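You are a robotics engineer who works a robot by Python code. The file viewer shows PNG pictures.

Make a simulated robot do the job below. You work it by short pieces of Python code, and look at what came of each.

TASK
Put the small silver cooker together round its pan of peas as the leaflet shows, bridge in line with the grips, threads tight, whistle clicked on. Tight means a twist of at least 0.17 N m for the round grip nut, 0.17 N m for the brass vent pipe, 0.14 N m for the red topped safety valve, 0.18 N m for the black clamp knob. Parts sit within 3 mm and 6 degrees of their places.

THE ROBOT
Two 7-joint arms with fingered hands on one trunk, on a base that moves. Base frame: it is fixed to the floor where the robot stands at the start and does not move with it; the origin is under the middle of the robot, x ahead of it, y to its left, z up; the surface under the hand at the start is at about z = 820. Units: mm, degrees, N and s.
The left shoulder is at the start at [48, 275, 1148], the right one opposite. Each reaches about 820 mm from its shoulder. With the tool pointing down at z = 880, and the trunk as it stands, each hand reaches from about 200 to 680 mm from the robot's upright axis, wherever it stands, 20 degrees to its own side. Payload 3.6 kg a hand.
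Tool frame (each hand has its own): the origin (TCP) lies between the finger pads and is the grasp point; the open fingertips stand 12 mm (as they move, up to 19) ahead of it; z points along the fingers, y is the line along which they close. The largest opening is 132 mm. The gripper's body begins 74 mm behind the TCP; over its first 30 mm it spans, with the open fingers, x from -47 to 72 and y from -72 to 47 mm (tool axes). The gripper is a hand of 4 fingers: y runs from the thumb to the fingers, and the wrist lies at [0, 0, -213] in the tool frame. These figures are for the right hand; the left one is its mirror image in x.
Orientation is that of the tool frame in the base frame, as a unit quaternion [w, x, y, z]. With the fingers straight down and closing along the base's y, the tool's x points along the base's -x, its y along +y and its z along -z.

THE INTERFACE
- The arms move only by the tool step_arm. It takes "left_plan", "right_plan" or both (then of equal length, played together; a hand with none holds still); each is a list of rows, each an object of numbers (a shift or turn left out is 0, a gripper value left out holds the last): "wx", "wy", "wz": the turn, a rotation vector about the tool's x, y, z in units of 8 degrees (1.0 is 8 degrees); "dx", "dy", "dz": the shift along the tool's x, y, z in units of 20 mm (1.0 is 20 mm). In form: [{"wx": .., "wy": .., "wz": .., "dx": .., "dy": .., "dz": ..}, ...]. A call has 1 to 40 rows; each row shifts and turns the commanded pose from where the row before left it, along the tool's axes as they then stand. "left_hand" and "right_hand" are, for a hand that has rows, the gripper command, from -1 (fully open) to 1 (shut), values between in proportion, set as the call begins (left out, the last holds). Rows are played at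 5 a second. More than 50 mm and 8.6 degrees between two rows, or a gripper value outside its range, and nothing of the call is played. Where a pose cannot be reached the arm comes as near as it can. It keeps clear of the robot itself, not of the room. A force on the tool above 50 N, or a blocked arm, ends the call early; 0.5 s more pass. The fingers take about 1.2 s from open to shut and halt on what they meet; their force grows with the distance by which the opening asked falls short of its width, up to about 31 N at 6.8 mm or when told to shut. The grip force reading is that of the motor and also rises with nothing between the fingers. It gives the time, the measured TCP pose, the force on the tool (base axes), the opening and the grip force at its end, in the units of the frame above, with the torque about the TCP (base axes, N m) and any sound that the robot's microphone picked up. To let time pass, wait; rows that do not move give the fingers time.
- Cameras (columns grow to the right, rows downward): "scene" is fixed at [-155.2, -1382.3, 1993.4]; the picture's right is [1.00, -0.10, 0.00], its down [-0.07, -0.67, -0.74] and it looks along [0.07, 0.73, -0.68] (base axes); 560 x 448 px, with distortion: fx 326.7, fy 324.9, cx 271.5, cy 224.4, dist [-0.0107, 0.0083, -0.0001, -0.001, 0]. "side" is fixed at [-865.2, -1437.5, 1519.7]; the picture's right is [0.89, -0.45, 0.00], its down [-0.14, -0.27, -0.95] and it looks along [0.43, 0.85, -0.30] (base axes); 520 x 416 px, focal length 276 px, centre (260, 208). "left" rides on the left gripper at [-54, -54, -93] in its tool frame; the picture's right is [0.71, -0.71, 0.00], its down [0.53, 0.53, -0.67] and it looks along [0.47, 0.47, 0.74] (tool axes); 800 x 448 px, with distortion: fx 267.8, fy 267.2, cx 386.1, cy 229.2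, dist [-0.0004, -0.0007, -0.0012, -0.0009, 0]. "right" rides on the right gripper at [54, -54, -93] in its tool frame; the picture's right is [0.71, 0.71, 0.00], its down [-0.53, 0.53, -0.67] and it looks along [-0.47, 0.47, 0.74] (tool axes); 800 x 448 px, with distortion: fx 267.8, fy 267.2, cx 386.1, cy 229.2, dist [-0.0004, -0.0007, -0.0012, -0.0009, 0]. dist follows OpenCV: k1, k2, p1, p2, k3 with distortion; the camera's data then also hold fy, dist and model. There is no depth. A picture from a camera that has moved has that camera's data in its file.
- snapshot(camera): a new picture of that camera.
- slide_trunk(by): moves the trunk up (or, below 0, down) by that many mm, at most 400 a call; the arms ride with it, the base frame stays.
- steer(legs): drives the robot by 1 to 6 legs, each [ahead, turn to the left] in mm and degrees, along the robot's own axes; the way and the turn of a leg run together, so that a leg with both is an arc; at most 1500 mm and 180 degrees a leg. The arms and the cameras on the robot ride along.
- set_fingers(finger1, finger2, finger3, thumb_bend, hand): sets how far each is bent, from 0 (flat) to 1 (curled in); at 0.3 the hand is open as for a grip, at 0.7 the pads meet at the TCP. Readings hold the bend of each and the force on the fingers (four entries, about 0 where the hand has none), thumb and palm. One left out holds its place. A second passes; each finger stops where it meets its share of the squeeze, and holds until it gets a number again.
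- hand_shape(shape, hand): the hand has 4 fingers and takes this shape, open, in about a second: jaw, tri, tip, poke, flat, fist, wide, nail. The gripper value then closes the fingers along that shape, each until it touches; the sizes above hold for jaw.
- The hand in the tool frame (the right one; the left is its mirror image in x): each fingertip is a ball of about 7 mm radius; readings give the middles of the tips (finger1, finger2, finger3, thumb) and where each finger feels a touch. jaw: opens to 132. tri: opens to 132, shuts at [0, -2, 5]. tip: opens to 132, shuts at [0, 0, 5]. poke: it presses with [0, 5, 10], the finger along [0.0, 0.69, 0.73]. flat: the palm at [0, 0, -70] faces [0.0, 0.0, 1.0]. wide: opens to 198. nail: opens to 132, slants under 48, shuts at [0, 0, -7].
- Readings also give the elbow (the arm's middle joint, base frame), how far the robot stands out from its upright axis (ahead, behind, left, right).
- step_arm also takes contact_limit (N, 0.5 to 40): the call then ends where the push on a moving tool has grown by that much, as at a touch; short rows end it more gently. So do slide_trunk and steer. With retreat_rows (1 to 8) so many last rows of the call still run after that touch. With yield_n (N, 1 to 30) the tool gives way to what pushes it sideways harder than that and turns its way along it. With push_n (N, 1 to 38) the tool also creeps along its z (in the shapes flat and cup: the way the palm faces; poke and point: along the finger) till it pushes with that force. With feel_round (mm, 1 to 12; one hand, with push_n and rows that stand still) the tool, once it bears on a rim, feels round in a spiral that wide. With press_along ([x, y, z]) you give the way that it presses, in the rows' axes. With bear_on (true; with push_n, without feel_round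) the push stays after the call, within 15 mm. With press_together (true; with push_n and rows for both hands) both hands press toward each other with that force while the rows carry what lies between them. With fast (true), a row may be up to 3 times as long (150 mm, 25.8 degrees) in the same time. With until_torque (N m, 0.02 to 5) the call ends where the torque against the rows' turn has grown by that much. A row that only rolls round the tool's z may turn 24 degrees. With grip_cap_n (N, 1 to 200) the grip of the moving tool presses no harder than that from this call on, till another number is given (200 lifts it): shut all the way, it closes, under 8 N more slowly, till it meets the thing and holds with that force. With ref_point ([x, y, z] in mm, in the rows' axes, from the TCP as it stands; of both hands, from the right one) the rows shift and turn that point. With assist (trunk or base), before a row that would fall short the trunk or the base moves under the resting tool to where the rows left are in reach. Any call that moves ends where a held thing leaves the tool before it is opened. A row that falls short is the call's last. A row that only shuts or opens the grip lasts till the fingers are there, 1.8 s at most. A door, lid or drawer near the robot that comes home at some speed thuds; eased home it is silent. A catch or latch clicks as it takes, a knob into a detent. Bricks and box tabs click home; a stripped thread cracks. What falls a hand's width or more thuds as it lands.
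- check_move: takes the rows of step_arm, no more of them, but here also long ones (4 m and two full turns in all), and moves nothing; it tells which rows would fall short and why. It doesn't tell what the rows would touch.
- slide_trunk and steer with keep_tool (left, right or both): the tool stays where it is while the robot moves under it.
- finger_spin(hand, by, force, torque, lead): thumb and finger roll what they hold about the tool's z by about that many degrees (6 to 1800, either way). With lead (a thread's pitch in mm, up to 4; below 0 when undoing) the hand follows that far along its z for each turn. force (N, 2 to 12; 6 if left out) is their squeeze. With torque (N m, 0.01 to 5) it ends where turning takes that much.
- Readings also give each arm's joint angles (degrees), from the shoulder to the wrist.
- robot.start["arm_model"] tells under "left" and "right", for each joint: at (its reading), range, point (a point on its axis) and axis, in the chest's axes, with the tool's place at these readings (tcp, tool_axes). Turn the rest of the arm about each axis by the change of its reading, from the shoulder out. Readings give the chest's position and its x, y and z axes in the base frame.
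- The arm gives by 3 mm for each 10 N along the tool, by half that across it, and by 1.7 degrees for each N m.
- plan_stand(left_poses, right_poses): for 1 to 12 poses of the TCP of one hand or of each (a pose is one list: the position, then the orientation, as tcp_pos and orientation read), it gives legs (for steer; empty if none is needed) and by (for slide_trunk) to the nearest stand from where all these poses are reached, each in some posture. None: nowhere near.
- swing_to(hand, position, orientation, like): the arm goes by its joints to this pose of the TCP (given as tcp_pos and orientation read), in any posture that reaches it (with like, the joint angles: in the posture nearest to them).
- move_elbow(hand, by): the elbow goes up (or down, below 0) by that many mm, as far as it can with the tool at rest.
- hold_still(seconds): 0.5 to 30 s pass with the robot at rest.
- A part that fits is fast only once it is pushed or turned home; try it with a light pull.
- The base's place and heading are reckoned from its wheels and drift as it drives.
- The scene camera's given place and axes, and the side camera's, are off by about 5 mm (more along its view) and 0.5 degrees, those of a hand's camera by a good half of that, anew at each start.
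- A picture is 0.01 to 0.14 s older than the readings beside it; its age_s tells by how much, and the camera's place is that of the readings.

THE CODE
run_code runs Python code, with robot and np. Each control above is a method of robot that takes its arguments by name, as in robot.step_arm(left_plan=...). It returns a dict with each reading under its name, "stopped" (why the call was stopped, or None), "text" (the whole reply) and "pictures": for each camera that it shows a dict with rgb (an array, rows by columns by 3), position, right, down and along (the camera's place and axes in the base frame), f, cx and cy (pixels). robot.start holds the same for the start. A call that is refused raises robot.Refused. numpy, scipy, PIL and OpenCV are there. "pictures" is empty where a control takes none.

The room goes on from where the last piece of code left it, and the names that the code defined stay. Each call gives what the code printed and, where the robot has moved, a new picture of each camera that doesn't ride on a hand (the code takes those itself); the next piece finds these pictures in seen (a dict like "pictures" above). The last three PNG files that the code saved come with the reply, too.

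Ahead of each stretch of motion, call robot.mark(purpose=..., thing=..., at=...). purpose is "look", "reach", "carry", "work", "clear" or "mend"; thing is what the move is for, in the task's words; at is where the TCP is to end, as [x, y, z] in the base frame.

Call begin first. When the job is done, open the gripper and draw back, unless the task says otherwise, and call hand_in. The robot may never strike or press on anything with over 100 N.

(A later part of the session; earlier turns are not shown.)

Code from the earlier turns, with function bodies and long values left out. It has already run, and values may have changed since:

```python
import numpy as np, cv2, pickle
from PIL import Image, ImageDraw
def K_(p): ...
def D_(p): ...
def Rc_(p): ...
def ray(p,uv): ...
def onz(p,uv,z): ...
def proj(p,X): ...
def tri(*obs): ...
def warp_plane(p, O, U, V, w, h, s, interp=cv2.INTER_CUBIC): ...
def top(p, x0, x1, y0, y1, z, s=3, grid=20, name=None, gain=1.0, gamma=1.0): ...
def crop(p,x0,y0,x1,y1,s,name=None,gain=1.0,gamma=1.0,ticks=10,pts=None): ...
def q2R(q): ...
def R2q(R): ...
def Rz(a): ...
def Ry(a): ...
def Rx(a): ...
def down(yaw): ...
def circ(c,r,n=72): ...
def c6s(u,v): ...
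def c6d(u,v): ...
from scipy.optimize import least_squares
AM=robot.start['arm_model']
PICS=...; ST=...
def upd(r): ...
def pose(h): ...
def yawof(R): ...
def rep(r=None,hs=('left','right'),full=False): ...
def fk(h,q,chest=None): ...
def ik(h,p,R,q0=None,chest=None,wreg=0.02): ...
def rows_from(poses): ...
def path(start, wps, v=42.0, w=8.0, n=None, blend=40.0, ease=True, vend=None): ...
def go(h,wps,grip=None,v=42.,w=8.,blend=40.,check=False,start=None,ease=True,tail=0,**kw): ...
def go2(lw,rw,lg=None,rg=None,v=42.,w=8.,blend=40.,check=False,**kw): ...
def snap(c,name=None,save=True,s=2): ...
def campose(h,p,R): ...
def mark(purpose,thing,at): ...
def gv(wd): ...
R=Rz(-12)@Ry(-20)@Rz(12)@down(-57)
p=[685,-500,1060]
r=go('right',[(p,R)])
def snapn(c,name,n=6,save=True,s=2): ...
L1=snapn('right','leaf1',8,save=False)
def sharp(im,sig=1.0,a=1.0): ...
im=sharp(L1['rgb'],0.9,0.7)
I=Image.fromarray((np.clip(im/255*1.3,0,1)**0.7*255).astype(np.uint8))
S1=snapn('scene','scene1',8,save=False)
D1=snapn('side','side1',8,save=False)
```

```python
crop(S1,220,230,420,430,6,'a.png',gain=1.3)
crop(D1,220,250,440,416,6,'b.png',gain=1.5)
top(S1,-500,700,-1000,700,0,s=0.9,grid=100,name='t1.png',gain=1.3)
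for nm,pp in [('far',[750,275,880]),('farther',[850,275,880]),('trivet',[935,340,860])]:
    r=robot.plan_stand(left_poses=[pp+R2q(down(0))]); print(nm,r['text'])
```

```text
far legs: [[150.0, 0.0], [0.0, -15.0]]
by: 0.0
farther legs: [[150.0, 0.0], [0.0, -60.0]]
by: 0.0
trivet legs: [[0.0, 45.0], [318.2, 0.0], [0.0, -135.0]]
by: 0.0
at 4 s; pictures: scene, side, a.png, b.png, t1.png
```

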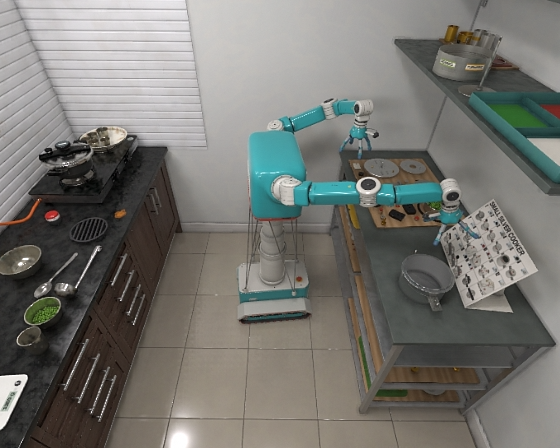

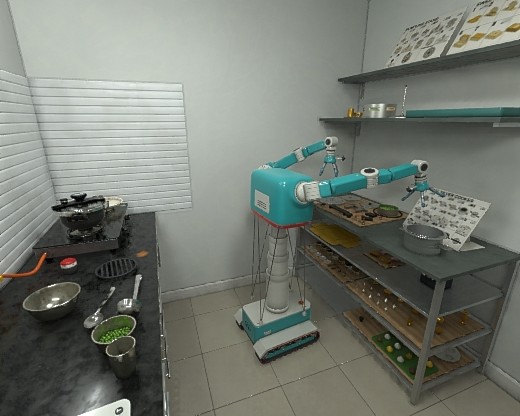

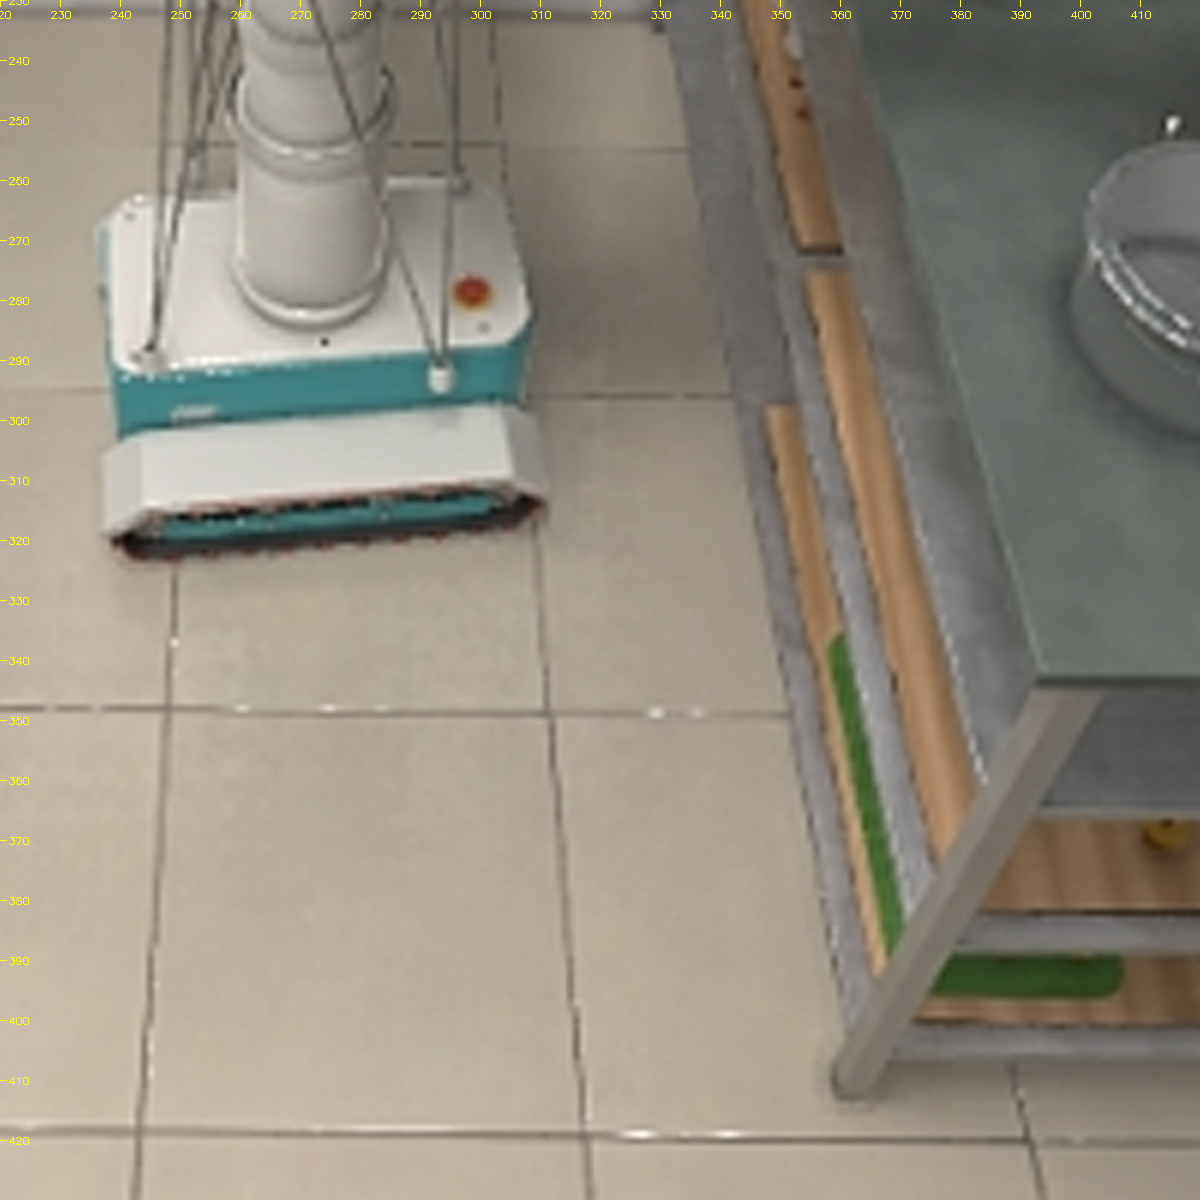

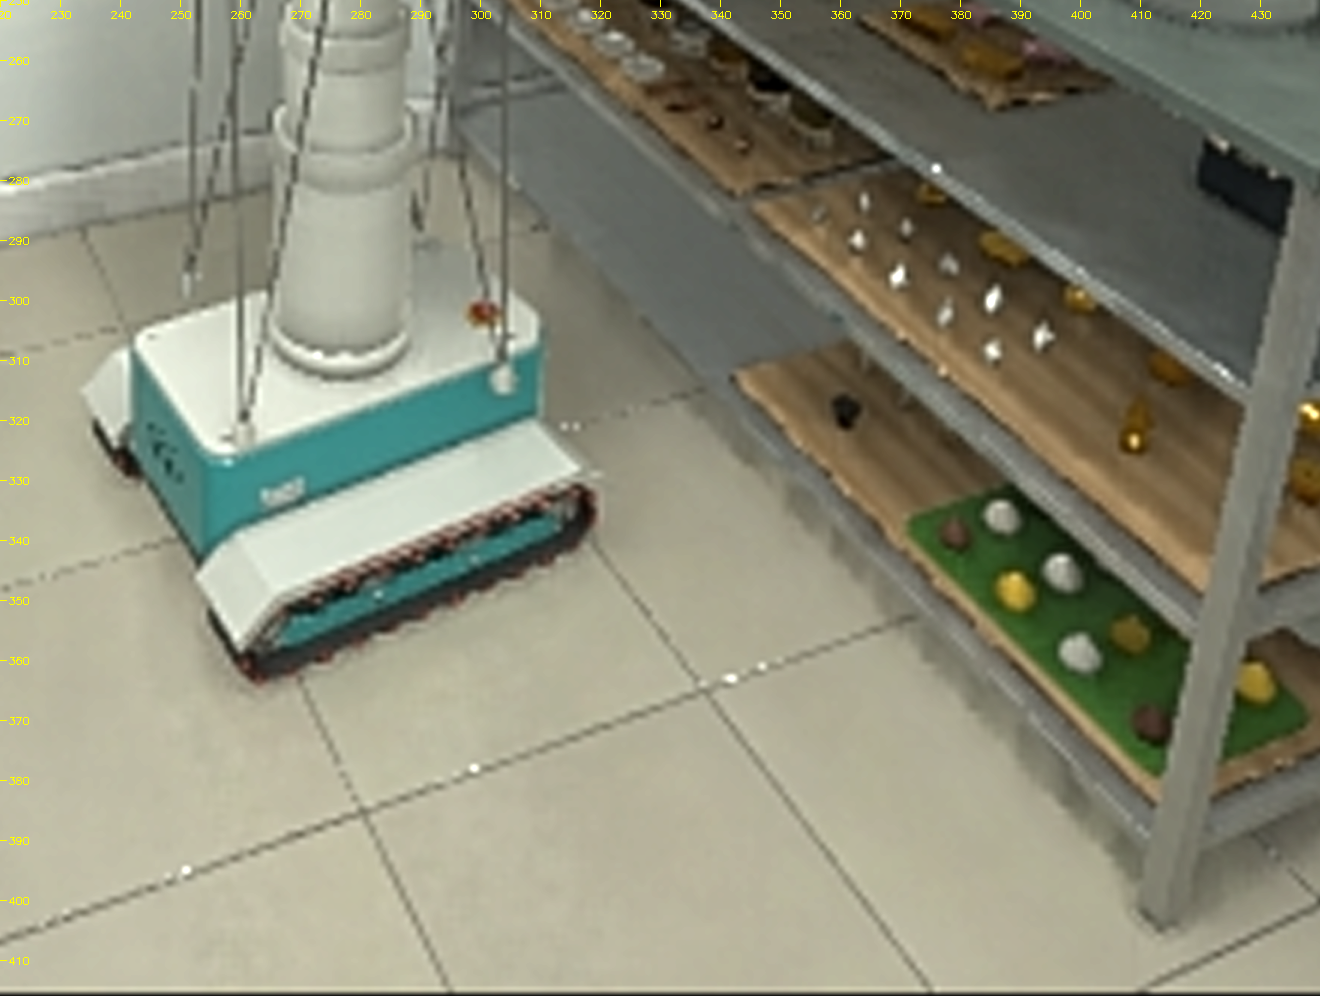

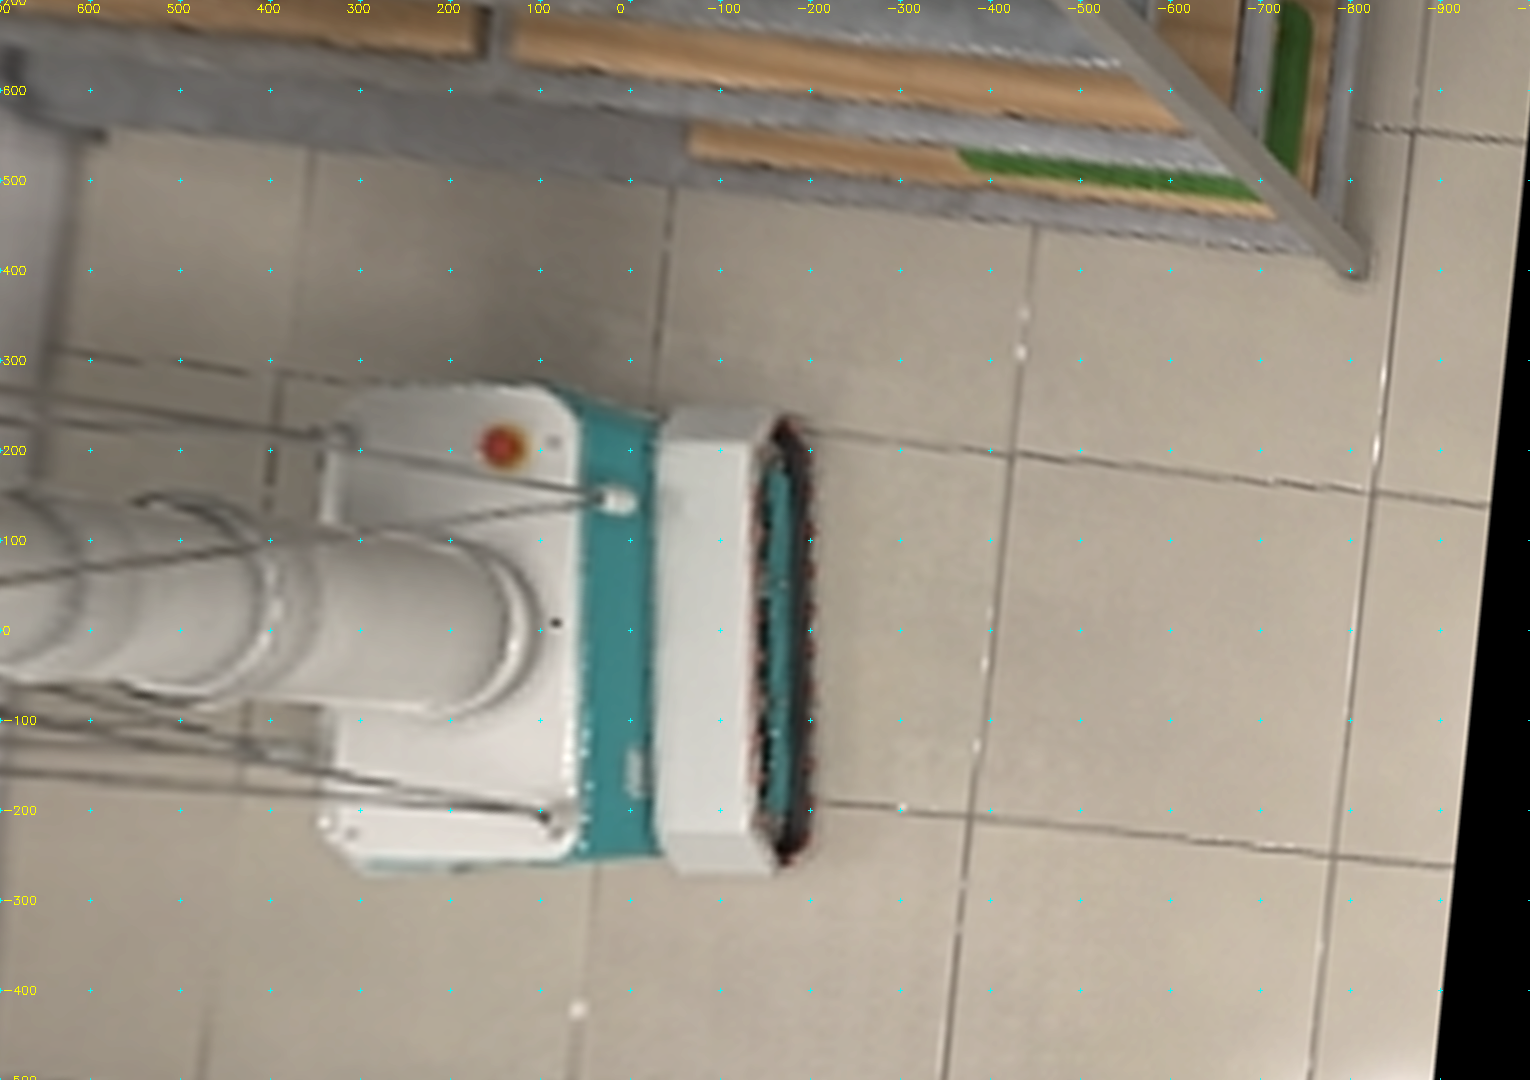

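```python
print('shelf corner',tri((S1,(394,40)),(D1,(320,117))))
print('shelf front', onz(S1,(548,189),1500),onz(S1,(394,40),1500))
TH=-5.63
def uv2xy(u,v): return (Rz(TH)@np.array([u,v,0.]))[:2]
def xy2uv(x,y): return (Rz(-TH)@np.array([x,y,0.]))[:2]
parts=dict(pot=(570,-580,980),farnut=(556,-720,925),nearnut=(584,-440,925),trivet=(935,340,850),lid=(725,340,880),link=(573,380,850),whistle=(573,280,860),bridge=(590,130,860),knob=(590,-10,860),pin=(585,-75,870),nut1=(570,-130,850),pipe=(560,-175,850),washer=(645,-35,850),gripA=(650,-120,850),gripB=(740,-75,850),valve=(745,-160,850),cl1=(750,50,860),cl2=(750,160,860),nut2=(830,185,850),cover=(925,100,860),pan=(900,-105,880))
c0=np.array(robot.start['chest position'])-np.array([-1.2,-3,0]);cR0=np.array(robot.start['chest axes']).T
def chest_at(x,y,hd,dz=0): return (np.array([x,y,dz])+Rz(hd)@c0,Rz(hd)@cR0)
def reach(h,st,p,R=None,seeds=([90,40,-60,70,-80,90,0],[70,90,-60,70,-80,90,0],[60,120,-40,60,-80,90,0])):
    ch=chest_at(*st); best=None
    for q0 in seeds:
        rg=np.array(AM[h]['range'],float); rg[3,0]=14; rg[:,0]+=2; rg[:,1]-=2
        def f(q):
            a,b,_=fk(h,q,ch); return np.r_[a-p,200*(b[:,2]-[0,0,-1]),0.01*(q-q0)]
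        s=least_squares(f,np.array(q0,float),bounds=(rg[:,0],rg[:,1])); e=np.linalg.norm(f(s.x)[:6])
        if best is None or e<best[0]-.1: best=(e,s.x)
        if e<.3: break
    return best
for (u,v,psi) in [(100,-160,-80),(140,-120,-90),(100,-60,-70),(140,-20,-85)]:
    x,y=uv2xy(u,v); print('stand',u,v,psi,(x,y,psi+TH))
    for k,p in parts.items():
        e,q=reach('left',(x,y,psi+TH),np.array(p,float)); sh=fk('left',q,chest_at(x,y,psi+TH))[2]
        print('  %-8s err %5.1f d %4.0f'%(k,e,np.linalg.norm(np.array(p)+[0,0,213]-sh[1])),q[:6].round(0),'elbow',sh[3].round(0))
```

```text
.78 1500.  ] [ 772.81  682.26 1500.  ]
stand 100 -160 -80 (np.float64(83.82097913425807), np.float64(-169.0385857044902), -85.63)
  pot      err   0.0 d  437 [ 73.  88. -65.  98. -80.  89.] elbow [ 657. -304. 1191.]
  farnut   err   0.0 d  556 [ 77.  58. -69.  57. -89.  89.] elbow [ 575. -431. 1141.]
  nearnut  err   0.0 d  326 [ 70. 112. -81. 126. -81.  70.] elbow [ 666. -179. 1233.]
  trivet   err 111.1 d  761 [ -57.   70.  -91.   16. -119.  -56.] elbow [ 607.   37. 1101.]
  lid      err   9.8 d  616 [ -64.   59. -125.   16.  -82.  -85.] elbow [ 558.   87. 1112.]
  link     err   0.0 d  582 [ -64.   57. -115.   41.  -89.  -83.] elbow [ 547.   94. 1100.]
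  whistle  err   0.0 d  490 [ -59.   81. -107.   82.  -96.  -75.] elbow [ 632.    6. 1146.]
  bridge   err   0.0 d  377 [ -16.  105. -140.  114.  -96.  -65.] elbow [ 671. -120. 1194.]
  knob     err   0.0 d  284 [  19.  142. -137.  135. -116.  -16.] elbow [ 577. -103. 1347.]
  pin      err   6.5 d  242 [   8.  145. -117.  142.   62.   11.] elbow [ 569. -135. 1363.]
  nut1     err  24.0 d  217 [  32.  145. -119.  142.  -79.   11.] elbow [ 572.  -78. 1340.]
  pipe     err  34.1 d  203 [  50.  145. -119.  142.  -89.   29.] elbow [ 580.  -42. 1307.]
  washer   err   0.0 d  316 [  11.  137. -123.  128. -127.  -17.] elbow [ 599. -130. 1333.]
  gripA    err   0.0 d  295 [  33.  145. -116.  133.  -64.   15.] elbow [ 573.  -77. 1339.]
  gripB    err   0.0 d  395 [  52.  145. -129.  109.  -48.   31.] elbow [ 580.  -34. 1300.]
  valve    err   0.0 d  386 [  70.  145. -124.  112.  -73.   45.] elbow [ 592.  -17. 1262.]
  cl1      err   0.0 d  450 [  27.  127. -145.   95.   35.   39.] elbow [ 631. -110. 1283.]
  cl2      err   0.0 d  505 [ -27.   99. -127.   77.   73.   68.] elbow [ 672. -101. 1171.]
  nut2     err   0.0 d  582 [ -45.   86. -109.   41. -112.  -75.] elbow [ 654.  -35. 1129.]
  cover    err  11.4 d  619 [-45.  84. -84.  16.  39.  76.] elbow [ 654.  -37. 1111.]
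  pan      err   0.0 d  546 [ 102.  139. -138.   61.  -66.   69.] elbow [ 633.  -40. 1185.]
stand 140 -120 -90 (np.float64(127.55218535348499), np.float64(-133.15569838181997), -95.63)
  pot      err   0.0 d  410 [ 72.  98. -69. 105. -77.  85.] elbow [ 688. -316. 1211.]
  farnut   err   0.0 d  533 [ 73.  70. -68.  67. -87.  88.] elbow [ 617. -437. 1147.]
  nearnut  err   0.0 d  293 [ 72. 122. -86. 133. -81.  67.] elbow [ 696. -196. 1246.]
  trivet   err  95.9 d  739 [ -64.   59. -101.   16. -102.  -62.] elbow [ 639.   35. 1100.]
  lid      err   5.2 d  605 [ -64.   48. -145.   27.  -61.  -92.] elbow [ 600.   71. 1093.]
  link     err   0.0 d  581 [ -64.   40. -133.   42.  -68.  -91.] elbow [ 564.   91. 1070.]
  whistle  err   0.0 d  486 [ -64.   67. -109.   84.  -90.  -80.] elbow [ 662.    9. 1123.]
  bridge   err   0.0 d  361 [ -44.   91. -121.  118.  -88.  -74.] elbow [ 715. -119. 1152.]
  knob     err   0.0 d  261 [  -1.  121. -145.  140.  -88.  -47.] elbow [ 686. -200. 1269.]
  pin      err  21.9 d  220 [  21.  145. -144.  142. -115.  -17.] elbow [ 613. -140. 1355.]
  nut1     err  43.3 d  189 [  33.  145. -139.  142.   21.    5.] elbow [ 623. -115. 1337.]
  pipe     err  57.1 d  170 [  41.  145. -129.  142.  -70.   14.] elbow [ 630. -104. 1323.]
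  washer   err   0.0 d  294 [  18.  135. -145.  133. -103.  -25.] elbow [ 650. -165. 1321.]
  gripA    err   0.0 d  262 [  20.  143. -125.  140. -105.   -5.] elbow [ 622. -154. 1349.]
  gripB    err   0.0 d  363 [  38.  145. -139.  117.  -10.   18.] elbow [ 627. -105. 1328.]
  valve    err   0.0 d  348 [  41.  145. -124.  121.  -47.   22.] elbow [ 631. -107. 1324.]
  cl1      err   0.0 d  420 [  -4.  110. -145.  103. -105.  -59.] elbow [ 708. -198. 1216.]
  cl2      err   0.0 d  483 [ -45.   90. -118.   85.  -97.  -73.] elbow [ 715. -116. 1151.]
  nut2     err   0.0 d  559 [ -55.   81. -105.   55. -104.  -74.] elbow [ 701.  -64. 1135.]
  cover    err   0.0 d  589 [ -49.   83. -106.   36. -112.  -77.] elbow [ 707.  -83. 1128.]
  pan      err   0.0 d  511 [  75.  145. -138.   75.  -45.   54.] elbow [ 657.  -63. 1245.]
stand 100 -60 -70 (np.float64(93.63137775495393), np.float64(-69.52096877711874), -75.63)
  pot      err   0.0 d  568 [ 87.  48. -69.  50. -89.  95.] elbow [ 573. -292. 1166.]
  farnut   err  63.6 d  695 [ 91.  26. -90.  16. -75.  74.] elbow [ 469. -348. 1142.]
  nearnut  err   0.0 d  444 [ 71.  75. -67.  96. -87.  86.] elbow [ 668. -164. 1155.]
  trivet   err  45.6 d  668 [-38.  85. -88.  16.  38.  68.] elbow [ 641.  145. 1105.]
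  lid      err   0.0 d  505 [ -12.  106. -137.   77.   67.   67.] elbow [ 665.   76. 1195.]
  link     err   0.0 d  449 [ -34.   95. -125.   95.  -96.  -70.] elbow [ 654.  119. 1160.]
  whistle  err   0.0 d  368 [  -0.  116. -145.  116. -104.  -51.] elbow [ 651.   63. 1248.]
  bridge   err   0.0 d  271 [  12.  143. -121.  138. -118.  -11.] elbow [ 572.   59. 1353.]
  knob     err  21.2 d  221 [  50.  145. -111.  142.  -88.   34.] elbow [ 561.  138. 1310.]
  pin      err  22.6 d  219 [-10. 145. -54. 142. -53.  12.] elbow [ 584.  -28. 1360.]
  nut1     err  12.5 d  234 [-26. 145. -28. 142. -87.  12.] elbow [ 595.  -76. 1342.]
  pipe     err   0.2 d  251 [-28. 142. -15. 142. -95.  22.] elbow [ 605.  -76. 1331.]
  washer   err   0.0 d  276 [  63.  142. -114.  137.  -94.   42.] elbow [ 579.  148. 1278.]
  gripA    err   0.0 d  290 [  62.  128. -102.  134.  -92.   48.] elbow [ 631.   93. 1258.]
  gripB    err   0.0 d  369 [  64.  130. -109.  116.  -77.   46.] elbow [ 624.  105. 1258.]
  valve    err   0.0 d  390 [ 62. 118. -98. 111. -77.  51.] elbow [ 657.   53. 1238.]
  cl1      err   0.0 d  389 [  69.  145. -122.  111.  -71.   47.] elbow [ 567.  168. 1264.]
  cl2      err   0.0 d  428 [  57.  145. -131.  101.  -44.   37.] elbow [ 560.  157. 1291.]
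  nut2     err   0.0 d  516 [  89.  145. -140.   73.  -59.   57.] elbow [ 578.  183. 1205.]
  cover    err   0.0 d  566 [  32.  110. -118.   52.   -2.   58.] elbow [ 673.   40. 1202.]
  pan      err   0.0 d  526 [ 56. 111. -98.  70. -52.  61.] elbow [ 673.   24. 1217.]
stand 140 -20 -85 (np.float64(137.36258397418086), np.float64(-33.63808145444851), -90.63)
  pot      err   0.0 d  520 [ 79.  69. -66.  72. -86.  94.] elbow [ 643. -301. 1170.]
  farnut   err  31.6 d  648 [ 88.  38. -89.  16. -74.  81.] elbow [ 496. -390. 1143.]
  nearnut  err   0.0 d  392 [ 67.  94. -70. 110. -82.  78.] elbow [ 710. -185. 1192.]
  trivet   err  32.8 d  650 [-60.  70. -86.  16.  55.  72.] elbow [ 675.  131. 1105.]
  lid      err   0.0 d  497 [ -52.   87. -115.   80.  -98.  -77.] elbow [ 714.   57. 1153.]
  link     err   0.0 d  461 [ -64.   75. -103.   91.  -92.  -74.] elbow [ 681.  123. 1141.]
  whistle  err   0.0 d  370 [ -47.   89. -119.  116.  -88.  -75.] elbow [ 719.   42. 1150.]
  bridge   err   0.0 d  263 [  -0.  121. -145.  140.  -89.  -47.] elbow [ 699.  -51. 1271.]
  knob     err  44.0 d  188 [  26.  145. -127.  142.   -2.    7.] elbow [ 628.    6. 1347.]
  pin      err  56.5 d  170 [  36.  145. -109.  142.  -65.   24.] elbow [ 635.   19. 1335.]
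  nut1     err  51.3 d  178 [-31. 145. -45. 142.  35.   6.] elbow [ 627. -175. 1332.]
  pipe     err  40.6 d  193 [-30. 145. -30. 142. -66.   9.] elbow [ 622. -178. 1335.]
  washer   err  11.0 d  236 [  28.  145. -116.  142.  -86.    9.] elbow [ 630.    5. 1345.]
  gripA    err   5.1 d  244 [  62.  145. -117.  142.  -98.   41.] elbow [ 651.   64. 1283.]
  gripB    err   0.0 d  327 [  52.  145. -118.  125.  -74.   31.] elbow [ 644.   51. 1305.]
  valve    err   0.0 d  342 [  65.  137. -114.  122.  -81.   44.] elbow [ 677.   33. 1267.]
  cl1      err   0.0 d  357 [  34.  145. -131.  119.  -14.   19.] elbow [ 631.   25. 1336.]
  cl2      err   0.0 d  404 [  11.  122. -145.  107. -119.  -43.] elbow [ 697.  -43. 1273.]
  nut2     err   0.0 d  482 [  -4.  107. -140.   85.   67.   59.] elbow [ 726.  -48. 1200.]
  cover    err   0.0 d  533 [  12.  110. -139.   67.   44.   58.] elbow [ 723.  -56. 1210.]
  pan      err   0.0 d  485 [  77.  135. -125.   84.  -58.   56.] elbow [ 690.   30. 1239.]
at 4 s; pictures: none, as the robot has not moved
```

```python
def ok(r):
    t=r['text']; 
    if 'every row is in reach' not in t: print(t); return False
    return True
def mv(h,wps,**kw):
    ck={k:kw[k] for k in('v','w','blend','ease') if k in kw}
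    ps=path(pose(h),wps,**ck)
    if len(ps)>41: ps=path(pose(h),wps,n=40,**ck)
    assert ok(robot.check_move(**{h+'_plan':rows_from(ps)})),'not in reach'
    return go(h,wps,**kw)
def rel2cur(p,yaw,st):
    # world pose wanted at stand st -> where the hand has to be now
    b=ST['robot x, y, heading']; d=b[2]-st[2]
    return Rz(d)@(np.array(p,float)-[st[0],st[1],0])+[b[0],b[1],0], yaw+d
W=(119,-3,14.4)
pr,yr=rel2cur([610,-110,1060],5,W); print(pr,yr)
pl=np.array([270,250,1040.])
print(ik('left',pl,down(0)), fk('left',ik('left',pl,down(0))[0])[2][3])
print(go2([(pl,down(0))],[(pr,down(yr))],check=True)['text'])
print('shelf corner',tri((S1,(394,40)),(D1,(320,117))))
```

```text
[ 447.76 -228.75 1060.  ] -9.4
(array([ 83.47,  79.46, -49.84, 142.53, -63.84,  95.35,  -5.21]), 0.009845213643513387, 0.003104904103285487) [ 218.01  531.92 1213.35]
10 rows
every row is in reach
left fingertips at the last pose, as now bent (base frame): [[342.0, 250.0, 1036.0], [269.0, 323.0, 1036.0], [196.0, 250.0, 1036.0], [269.0, 177.0, 1036.0]]
right fingertips at the last pose, as now bent (base frame): [[346.0, -209.0, 1076.0], [463.0, -126.0, 1077.0], [547.0, -243.0, 1077.0], [429.0, -330.0, 1079.0]]
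shelf corner (array([ 708.07,  546.53, 1536.73]), [5.15, 5.15])
at 4 s; pictures: scene, side
```

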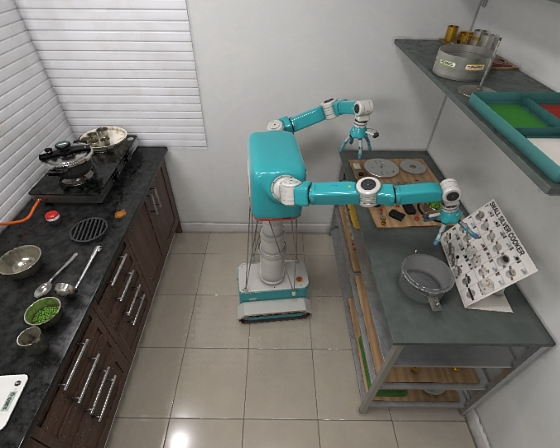

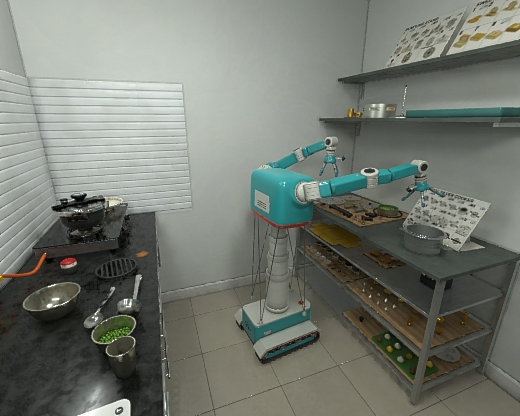

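```python
pl=np.array([320,225,1040.])
assert ok(go2([(pl,down(0))],[(pr,down(yr))],check=True))
mark('reach','grip',[610,-110,1060])
r=go2([(pl,down(0))],[(pr,down(yr))]); rep(r); print(ST['left_elbow'],ST['stands out'])
snapn('right','r1',4,save=False)
if np.hypot(*ST['left_elbow'][:2])<585:
    r=upd(robot.steer(legs=[[120,0],[0,14.4]])); rep(r); print(ST['robot x, y, heading'],ST['left_elbow'],ST['stands out'],ST['chest position'])
    snapn('right','r2',4)
```

```text
10 rows
stopped: None t 6.7
left p [ 319.9  225.  1041.7] yaw 0.0 z [0.0, 0.0, -1.0] F [-0.3, -0.1, 1.0] T [0.01, -0.01, -0.03] w 132.0 g 0.0 jaw ff [0.0, 0.0, 0.0, 0.0, 0.0, 0.0] q [93.8, 73.7, -64.1, 132.1, -67.2, 92.3, -9.5]
right p [ 445.4 -226.7 1062.6] yaw -9.8 z [0.003, 0.006, -1.0] F [-0.6, 0.2, -1.2] T [-0.01, 0.01, -0.01] w 197.2 g 0.1 wide ff [0.0, 0.0, 0.0, 0.1, 0.1, 0.0] q [93.0, 62.8, -64.6, 102.9, -74.4, 99.7, 162.0]
   left joints allow a turn about the tool's z of : [170.0, -190.0]
   right joints allow a turn about the tool's z of : [10.0, -330.0]
[244.6, 506.4, 1232.9] [557.0, 257.0, 567.0, 529.0]
stopped: None t 9.5
left p [ 374.5  284.2 1042. ] yaw 14.3 z [-0.002, -0.002, -1.0] F [0.5, -0.1, 0.6] T [-0.02, -0.03, 0.01] w 132.0 g 0.0 jaw ff [0.0, 0.1, 0.0, 0.0, 0.1, 0.0] q [93.9, 73.7, -64.0, 132.1, -67.1, 92.4, -9.6]
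right p [ 606.7 -121.9 1061.9] yaw 4.5 z [0.002, 0.004, -1.0] F [-0.3, -0.3, 0.3] T [0.01, 0.02, -0.01] w 196.6 g 0.0 wide ff [0.0, 0.1, 0.0, 0.1, 0.0, 0.0] q [93.0, 62.8, -64.6, 102.8, -74.4, 99.8, 161.9]
[117.9, -13.2, 14.0] [234.2, 535.3, 1233.1] [558.0, 250.0, 567.0, 529.0] [128.2, -8.0, 1124.1]
at 9 s; pictures: scene, side, r2.png
```

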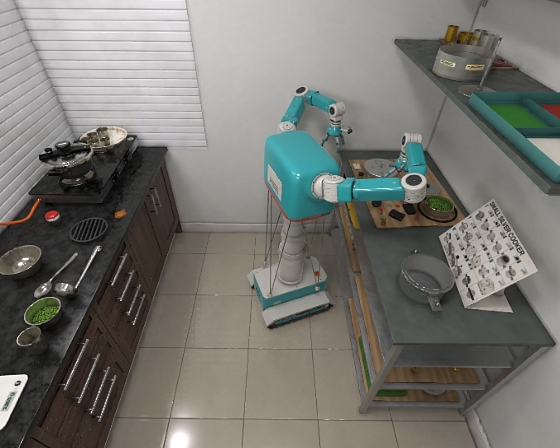

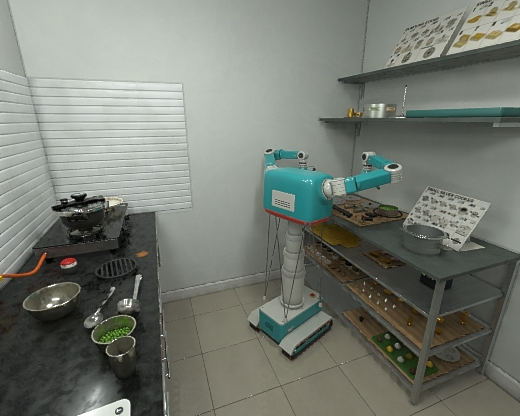

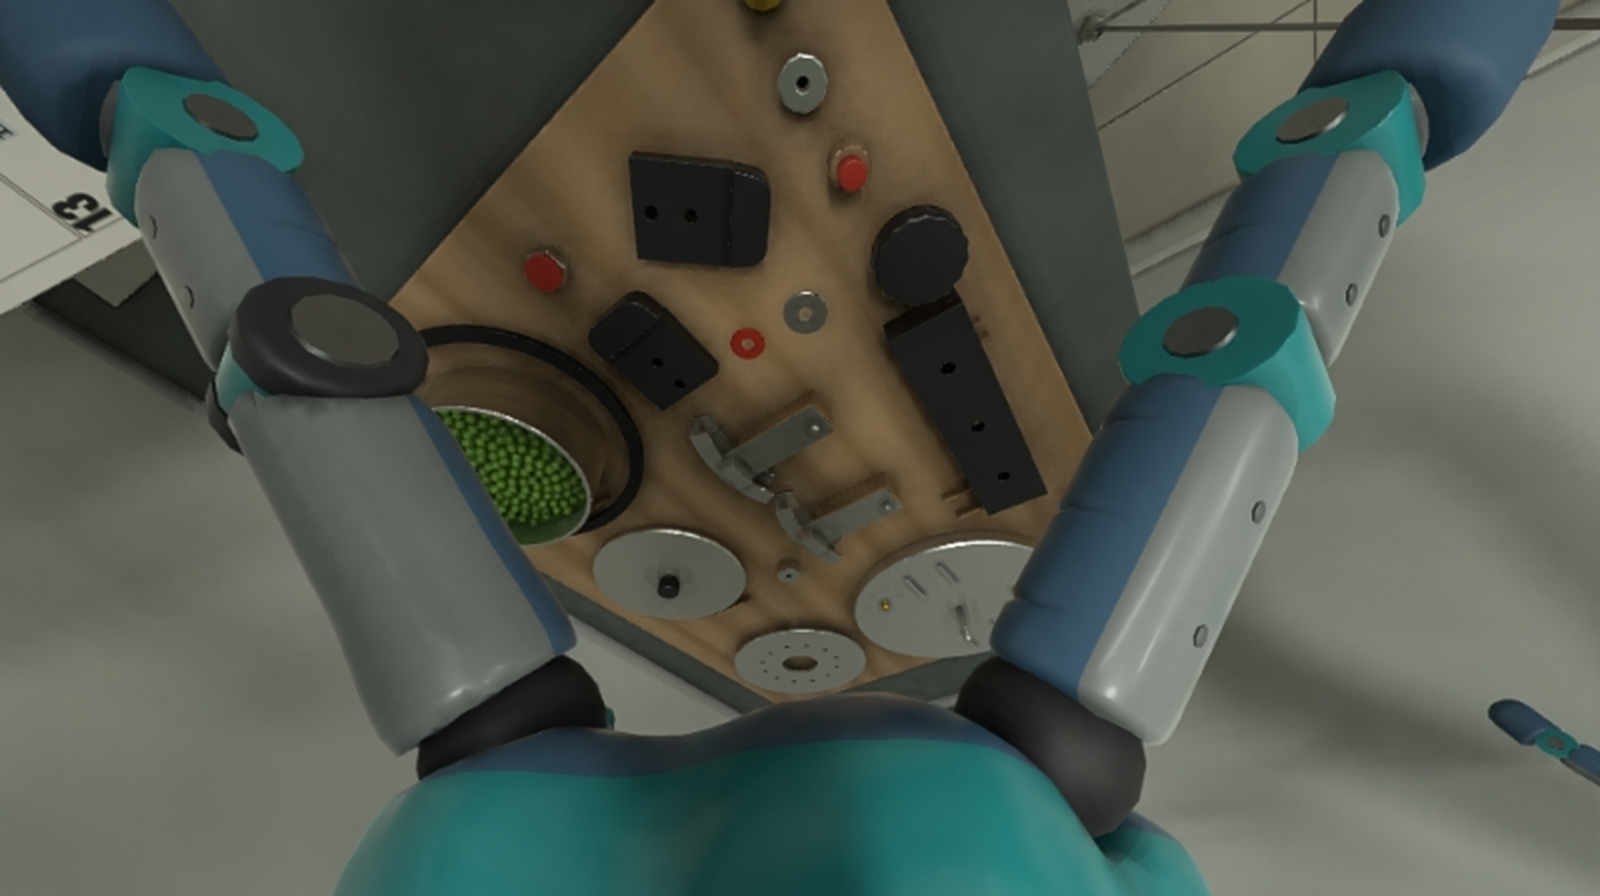

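```python
r2=PICS['r2']; r1=PICS['r1']
top(r2,500,1060,-230,470,838,s=2.4,grid=50,name='t1.png',gain=1.5,gamma=0.8)
Image.fromarray(r1['rgb']).resize((1600,896),Image.LANCZOS).save('r1.png')
crop(r2,280,20,540,280,6,'a.png',gain=1.5,gamma=.7)
```

```text
at 9 s; pictures: t1.png, r1.png, a.png
```

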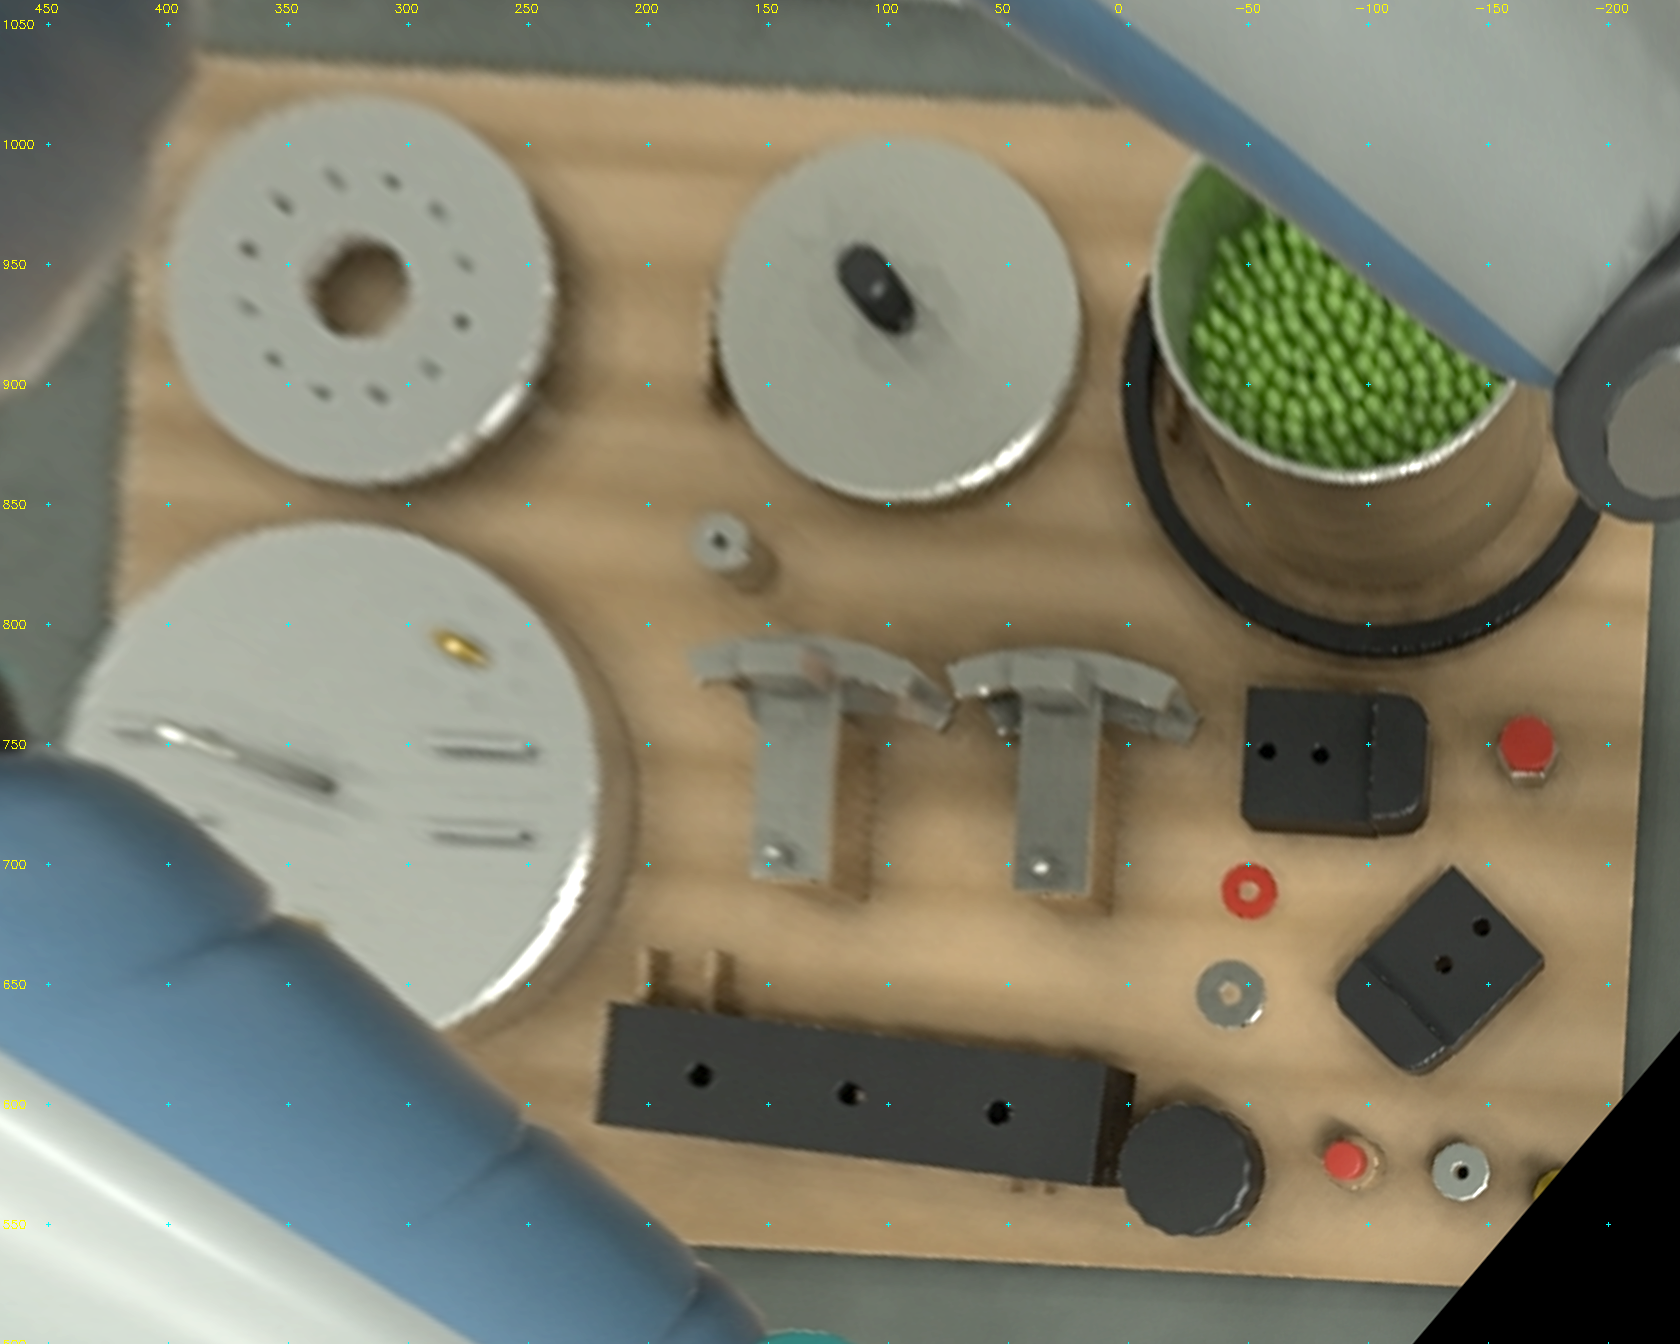

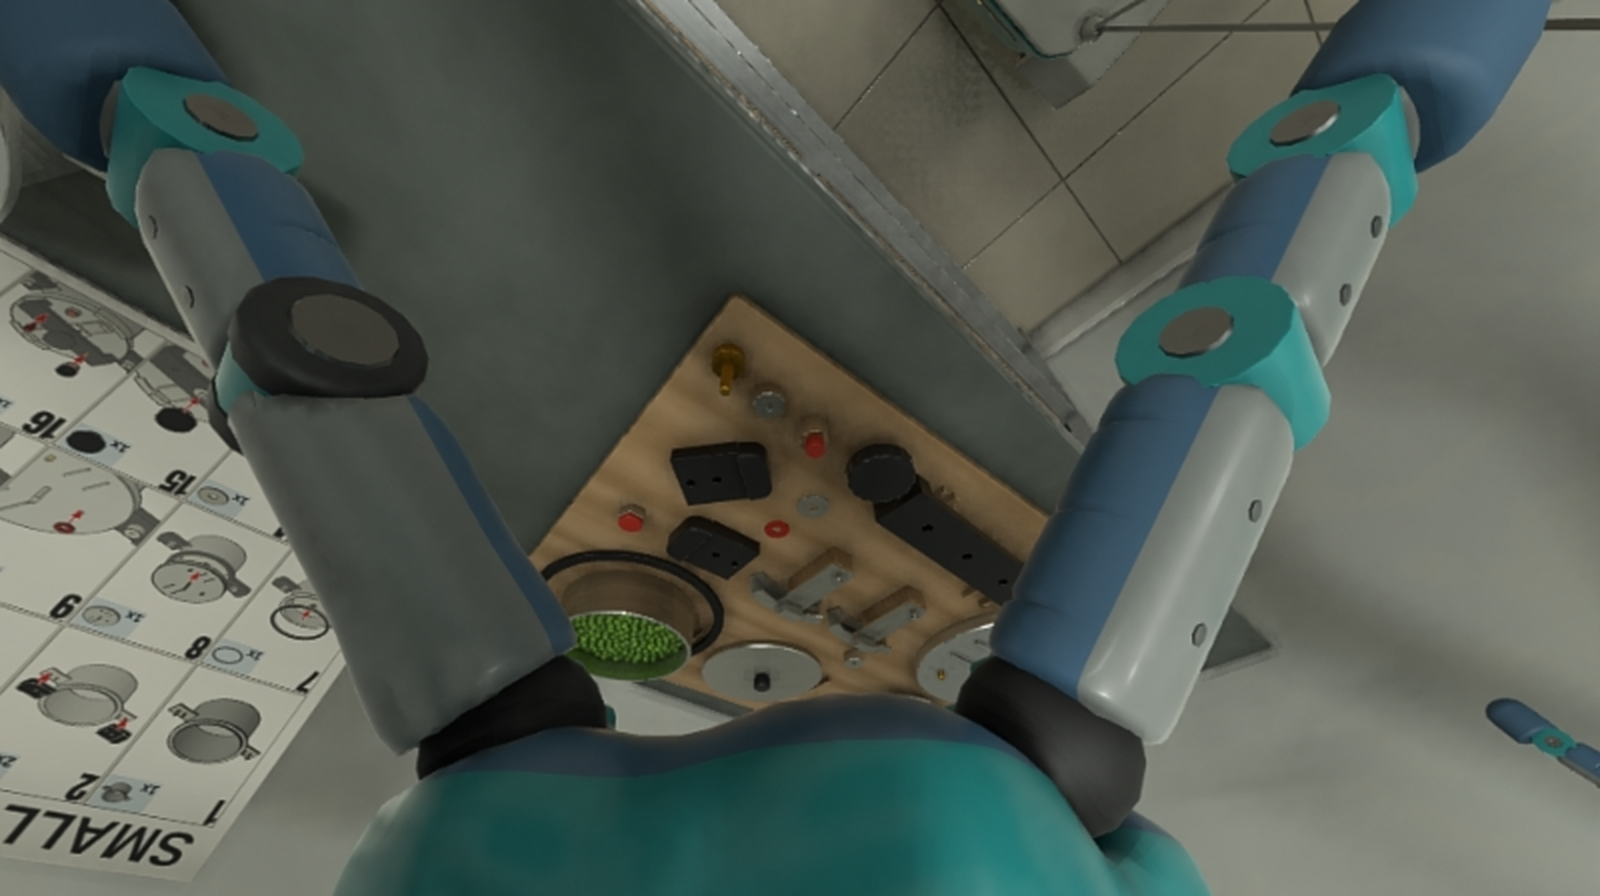

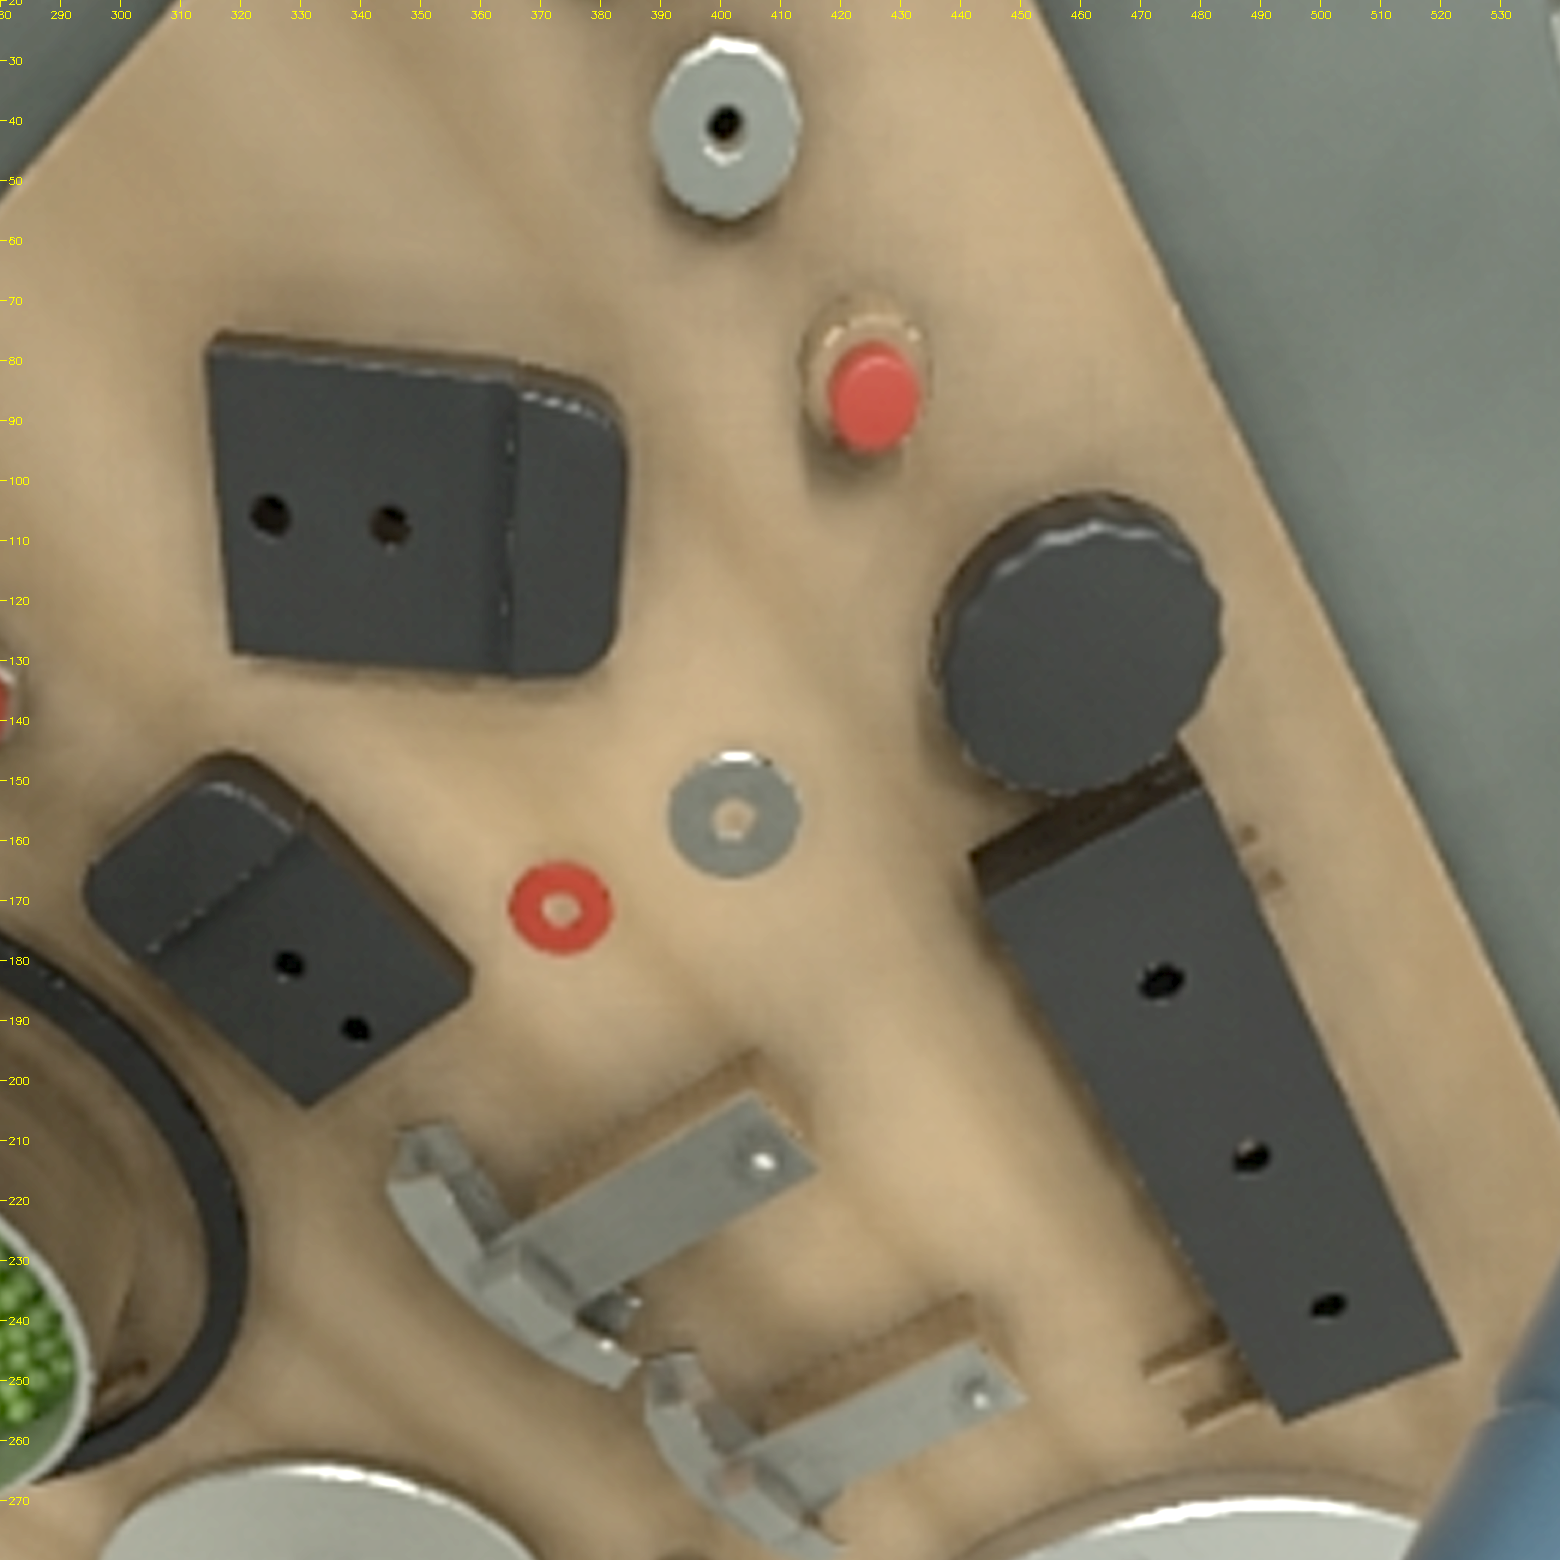

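```python
mark('reach','grip',[652,-128,930])
r=mv('right',[([635,-128,995],down(75))]); rep(r,'right')
snapn('right','r3',4)
upd(robot.hand_shape(shape='tip',hand='right')); print(ST['right_fingertips'],ST['right_bend'])
r=mv('right',[([652,-128,930],down(135))],grip=gv(85)); rep(r,'right'); print(ST['right_fingertips'],ST['right_bend'])
snapn('right','r4',4)
```

```text
stopped: None t 12.1
right p [ 634.7 -127.8  995.1] yaw 75.2 z [-0.004, 0.002, -1.0] F [-0.9, 0.6, 0.1] T [-0.03, -0.02, -0.03] w 196.3 g 0.0 wide ff [0.0, 0.1, 0.1, 0.0, 0.1, 0.0] q [83.2, 60.1, -63.5, 100.0, -83.2, 96.7, 87.1]
   right joints allow a turn about the tool's z of : [80.0, -260.0]
[[93.7, 0.0, -7.4], [-0.3, 73.1, 4.7], [-93.3, 1.0, -6.8], [0.2, -72.8, 5.5]] [0.07, 0.29, 0.07, 0.22]
stopped: None t 15.3
right p [ 652.6 -128.5  928.6] yaw 134.8 z [0.007, -0.005, -1.0] F [1.1, -0.5, -0.9] T [-0.01, 0.01, -0.01] w 84.3 g 0.1 tip ff [0.0, 0.0, 0.1, 0.1, 0.0, 0.0] q [76.7, 57.4, -65.6, 97.7, -90.6, 91.4, 24.9]
   right joints allow a turn about the tool's z of : [140.0, -190.0]
[[95.8, 0.2, -7.6], [-0.3, 48.8, 4.6], [-95.2, -0.7, -8.0], [0.7, -49.0, 5.4]] [0.06, 0.45, 0.06, 0.45]
at 15 s; pictures: scene, side, r3.png, r4.png
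```

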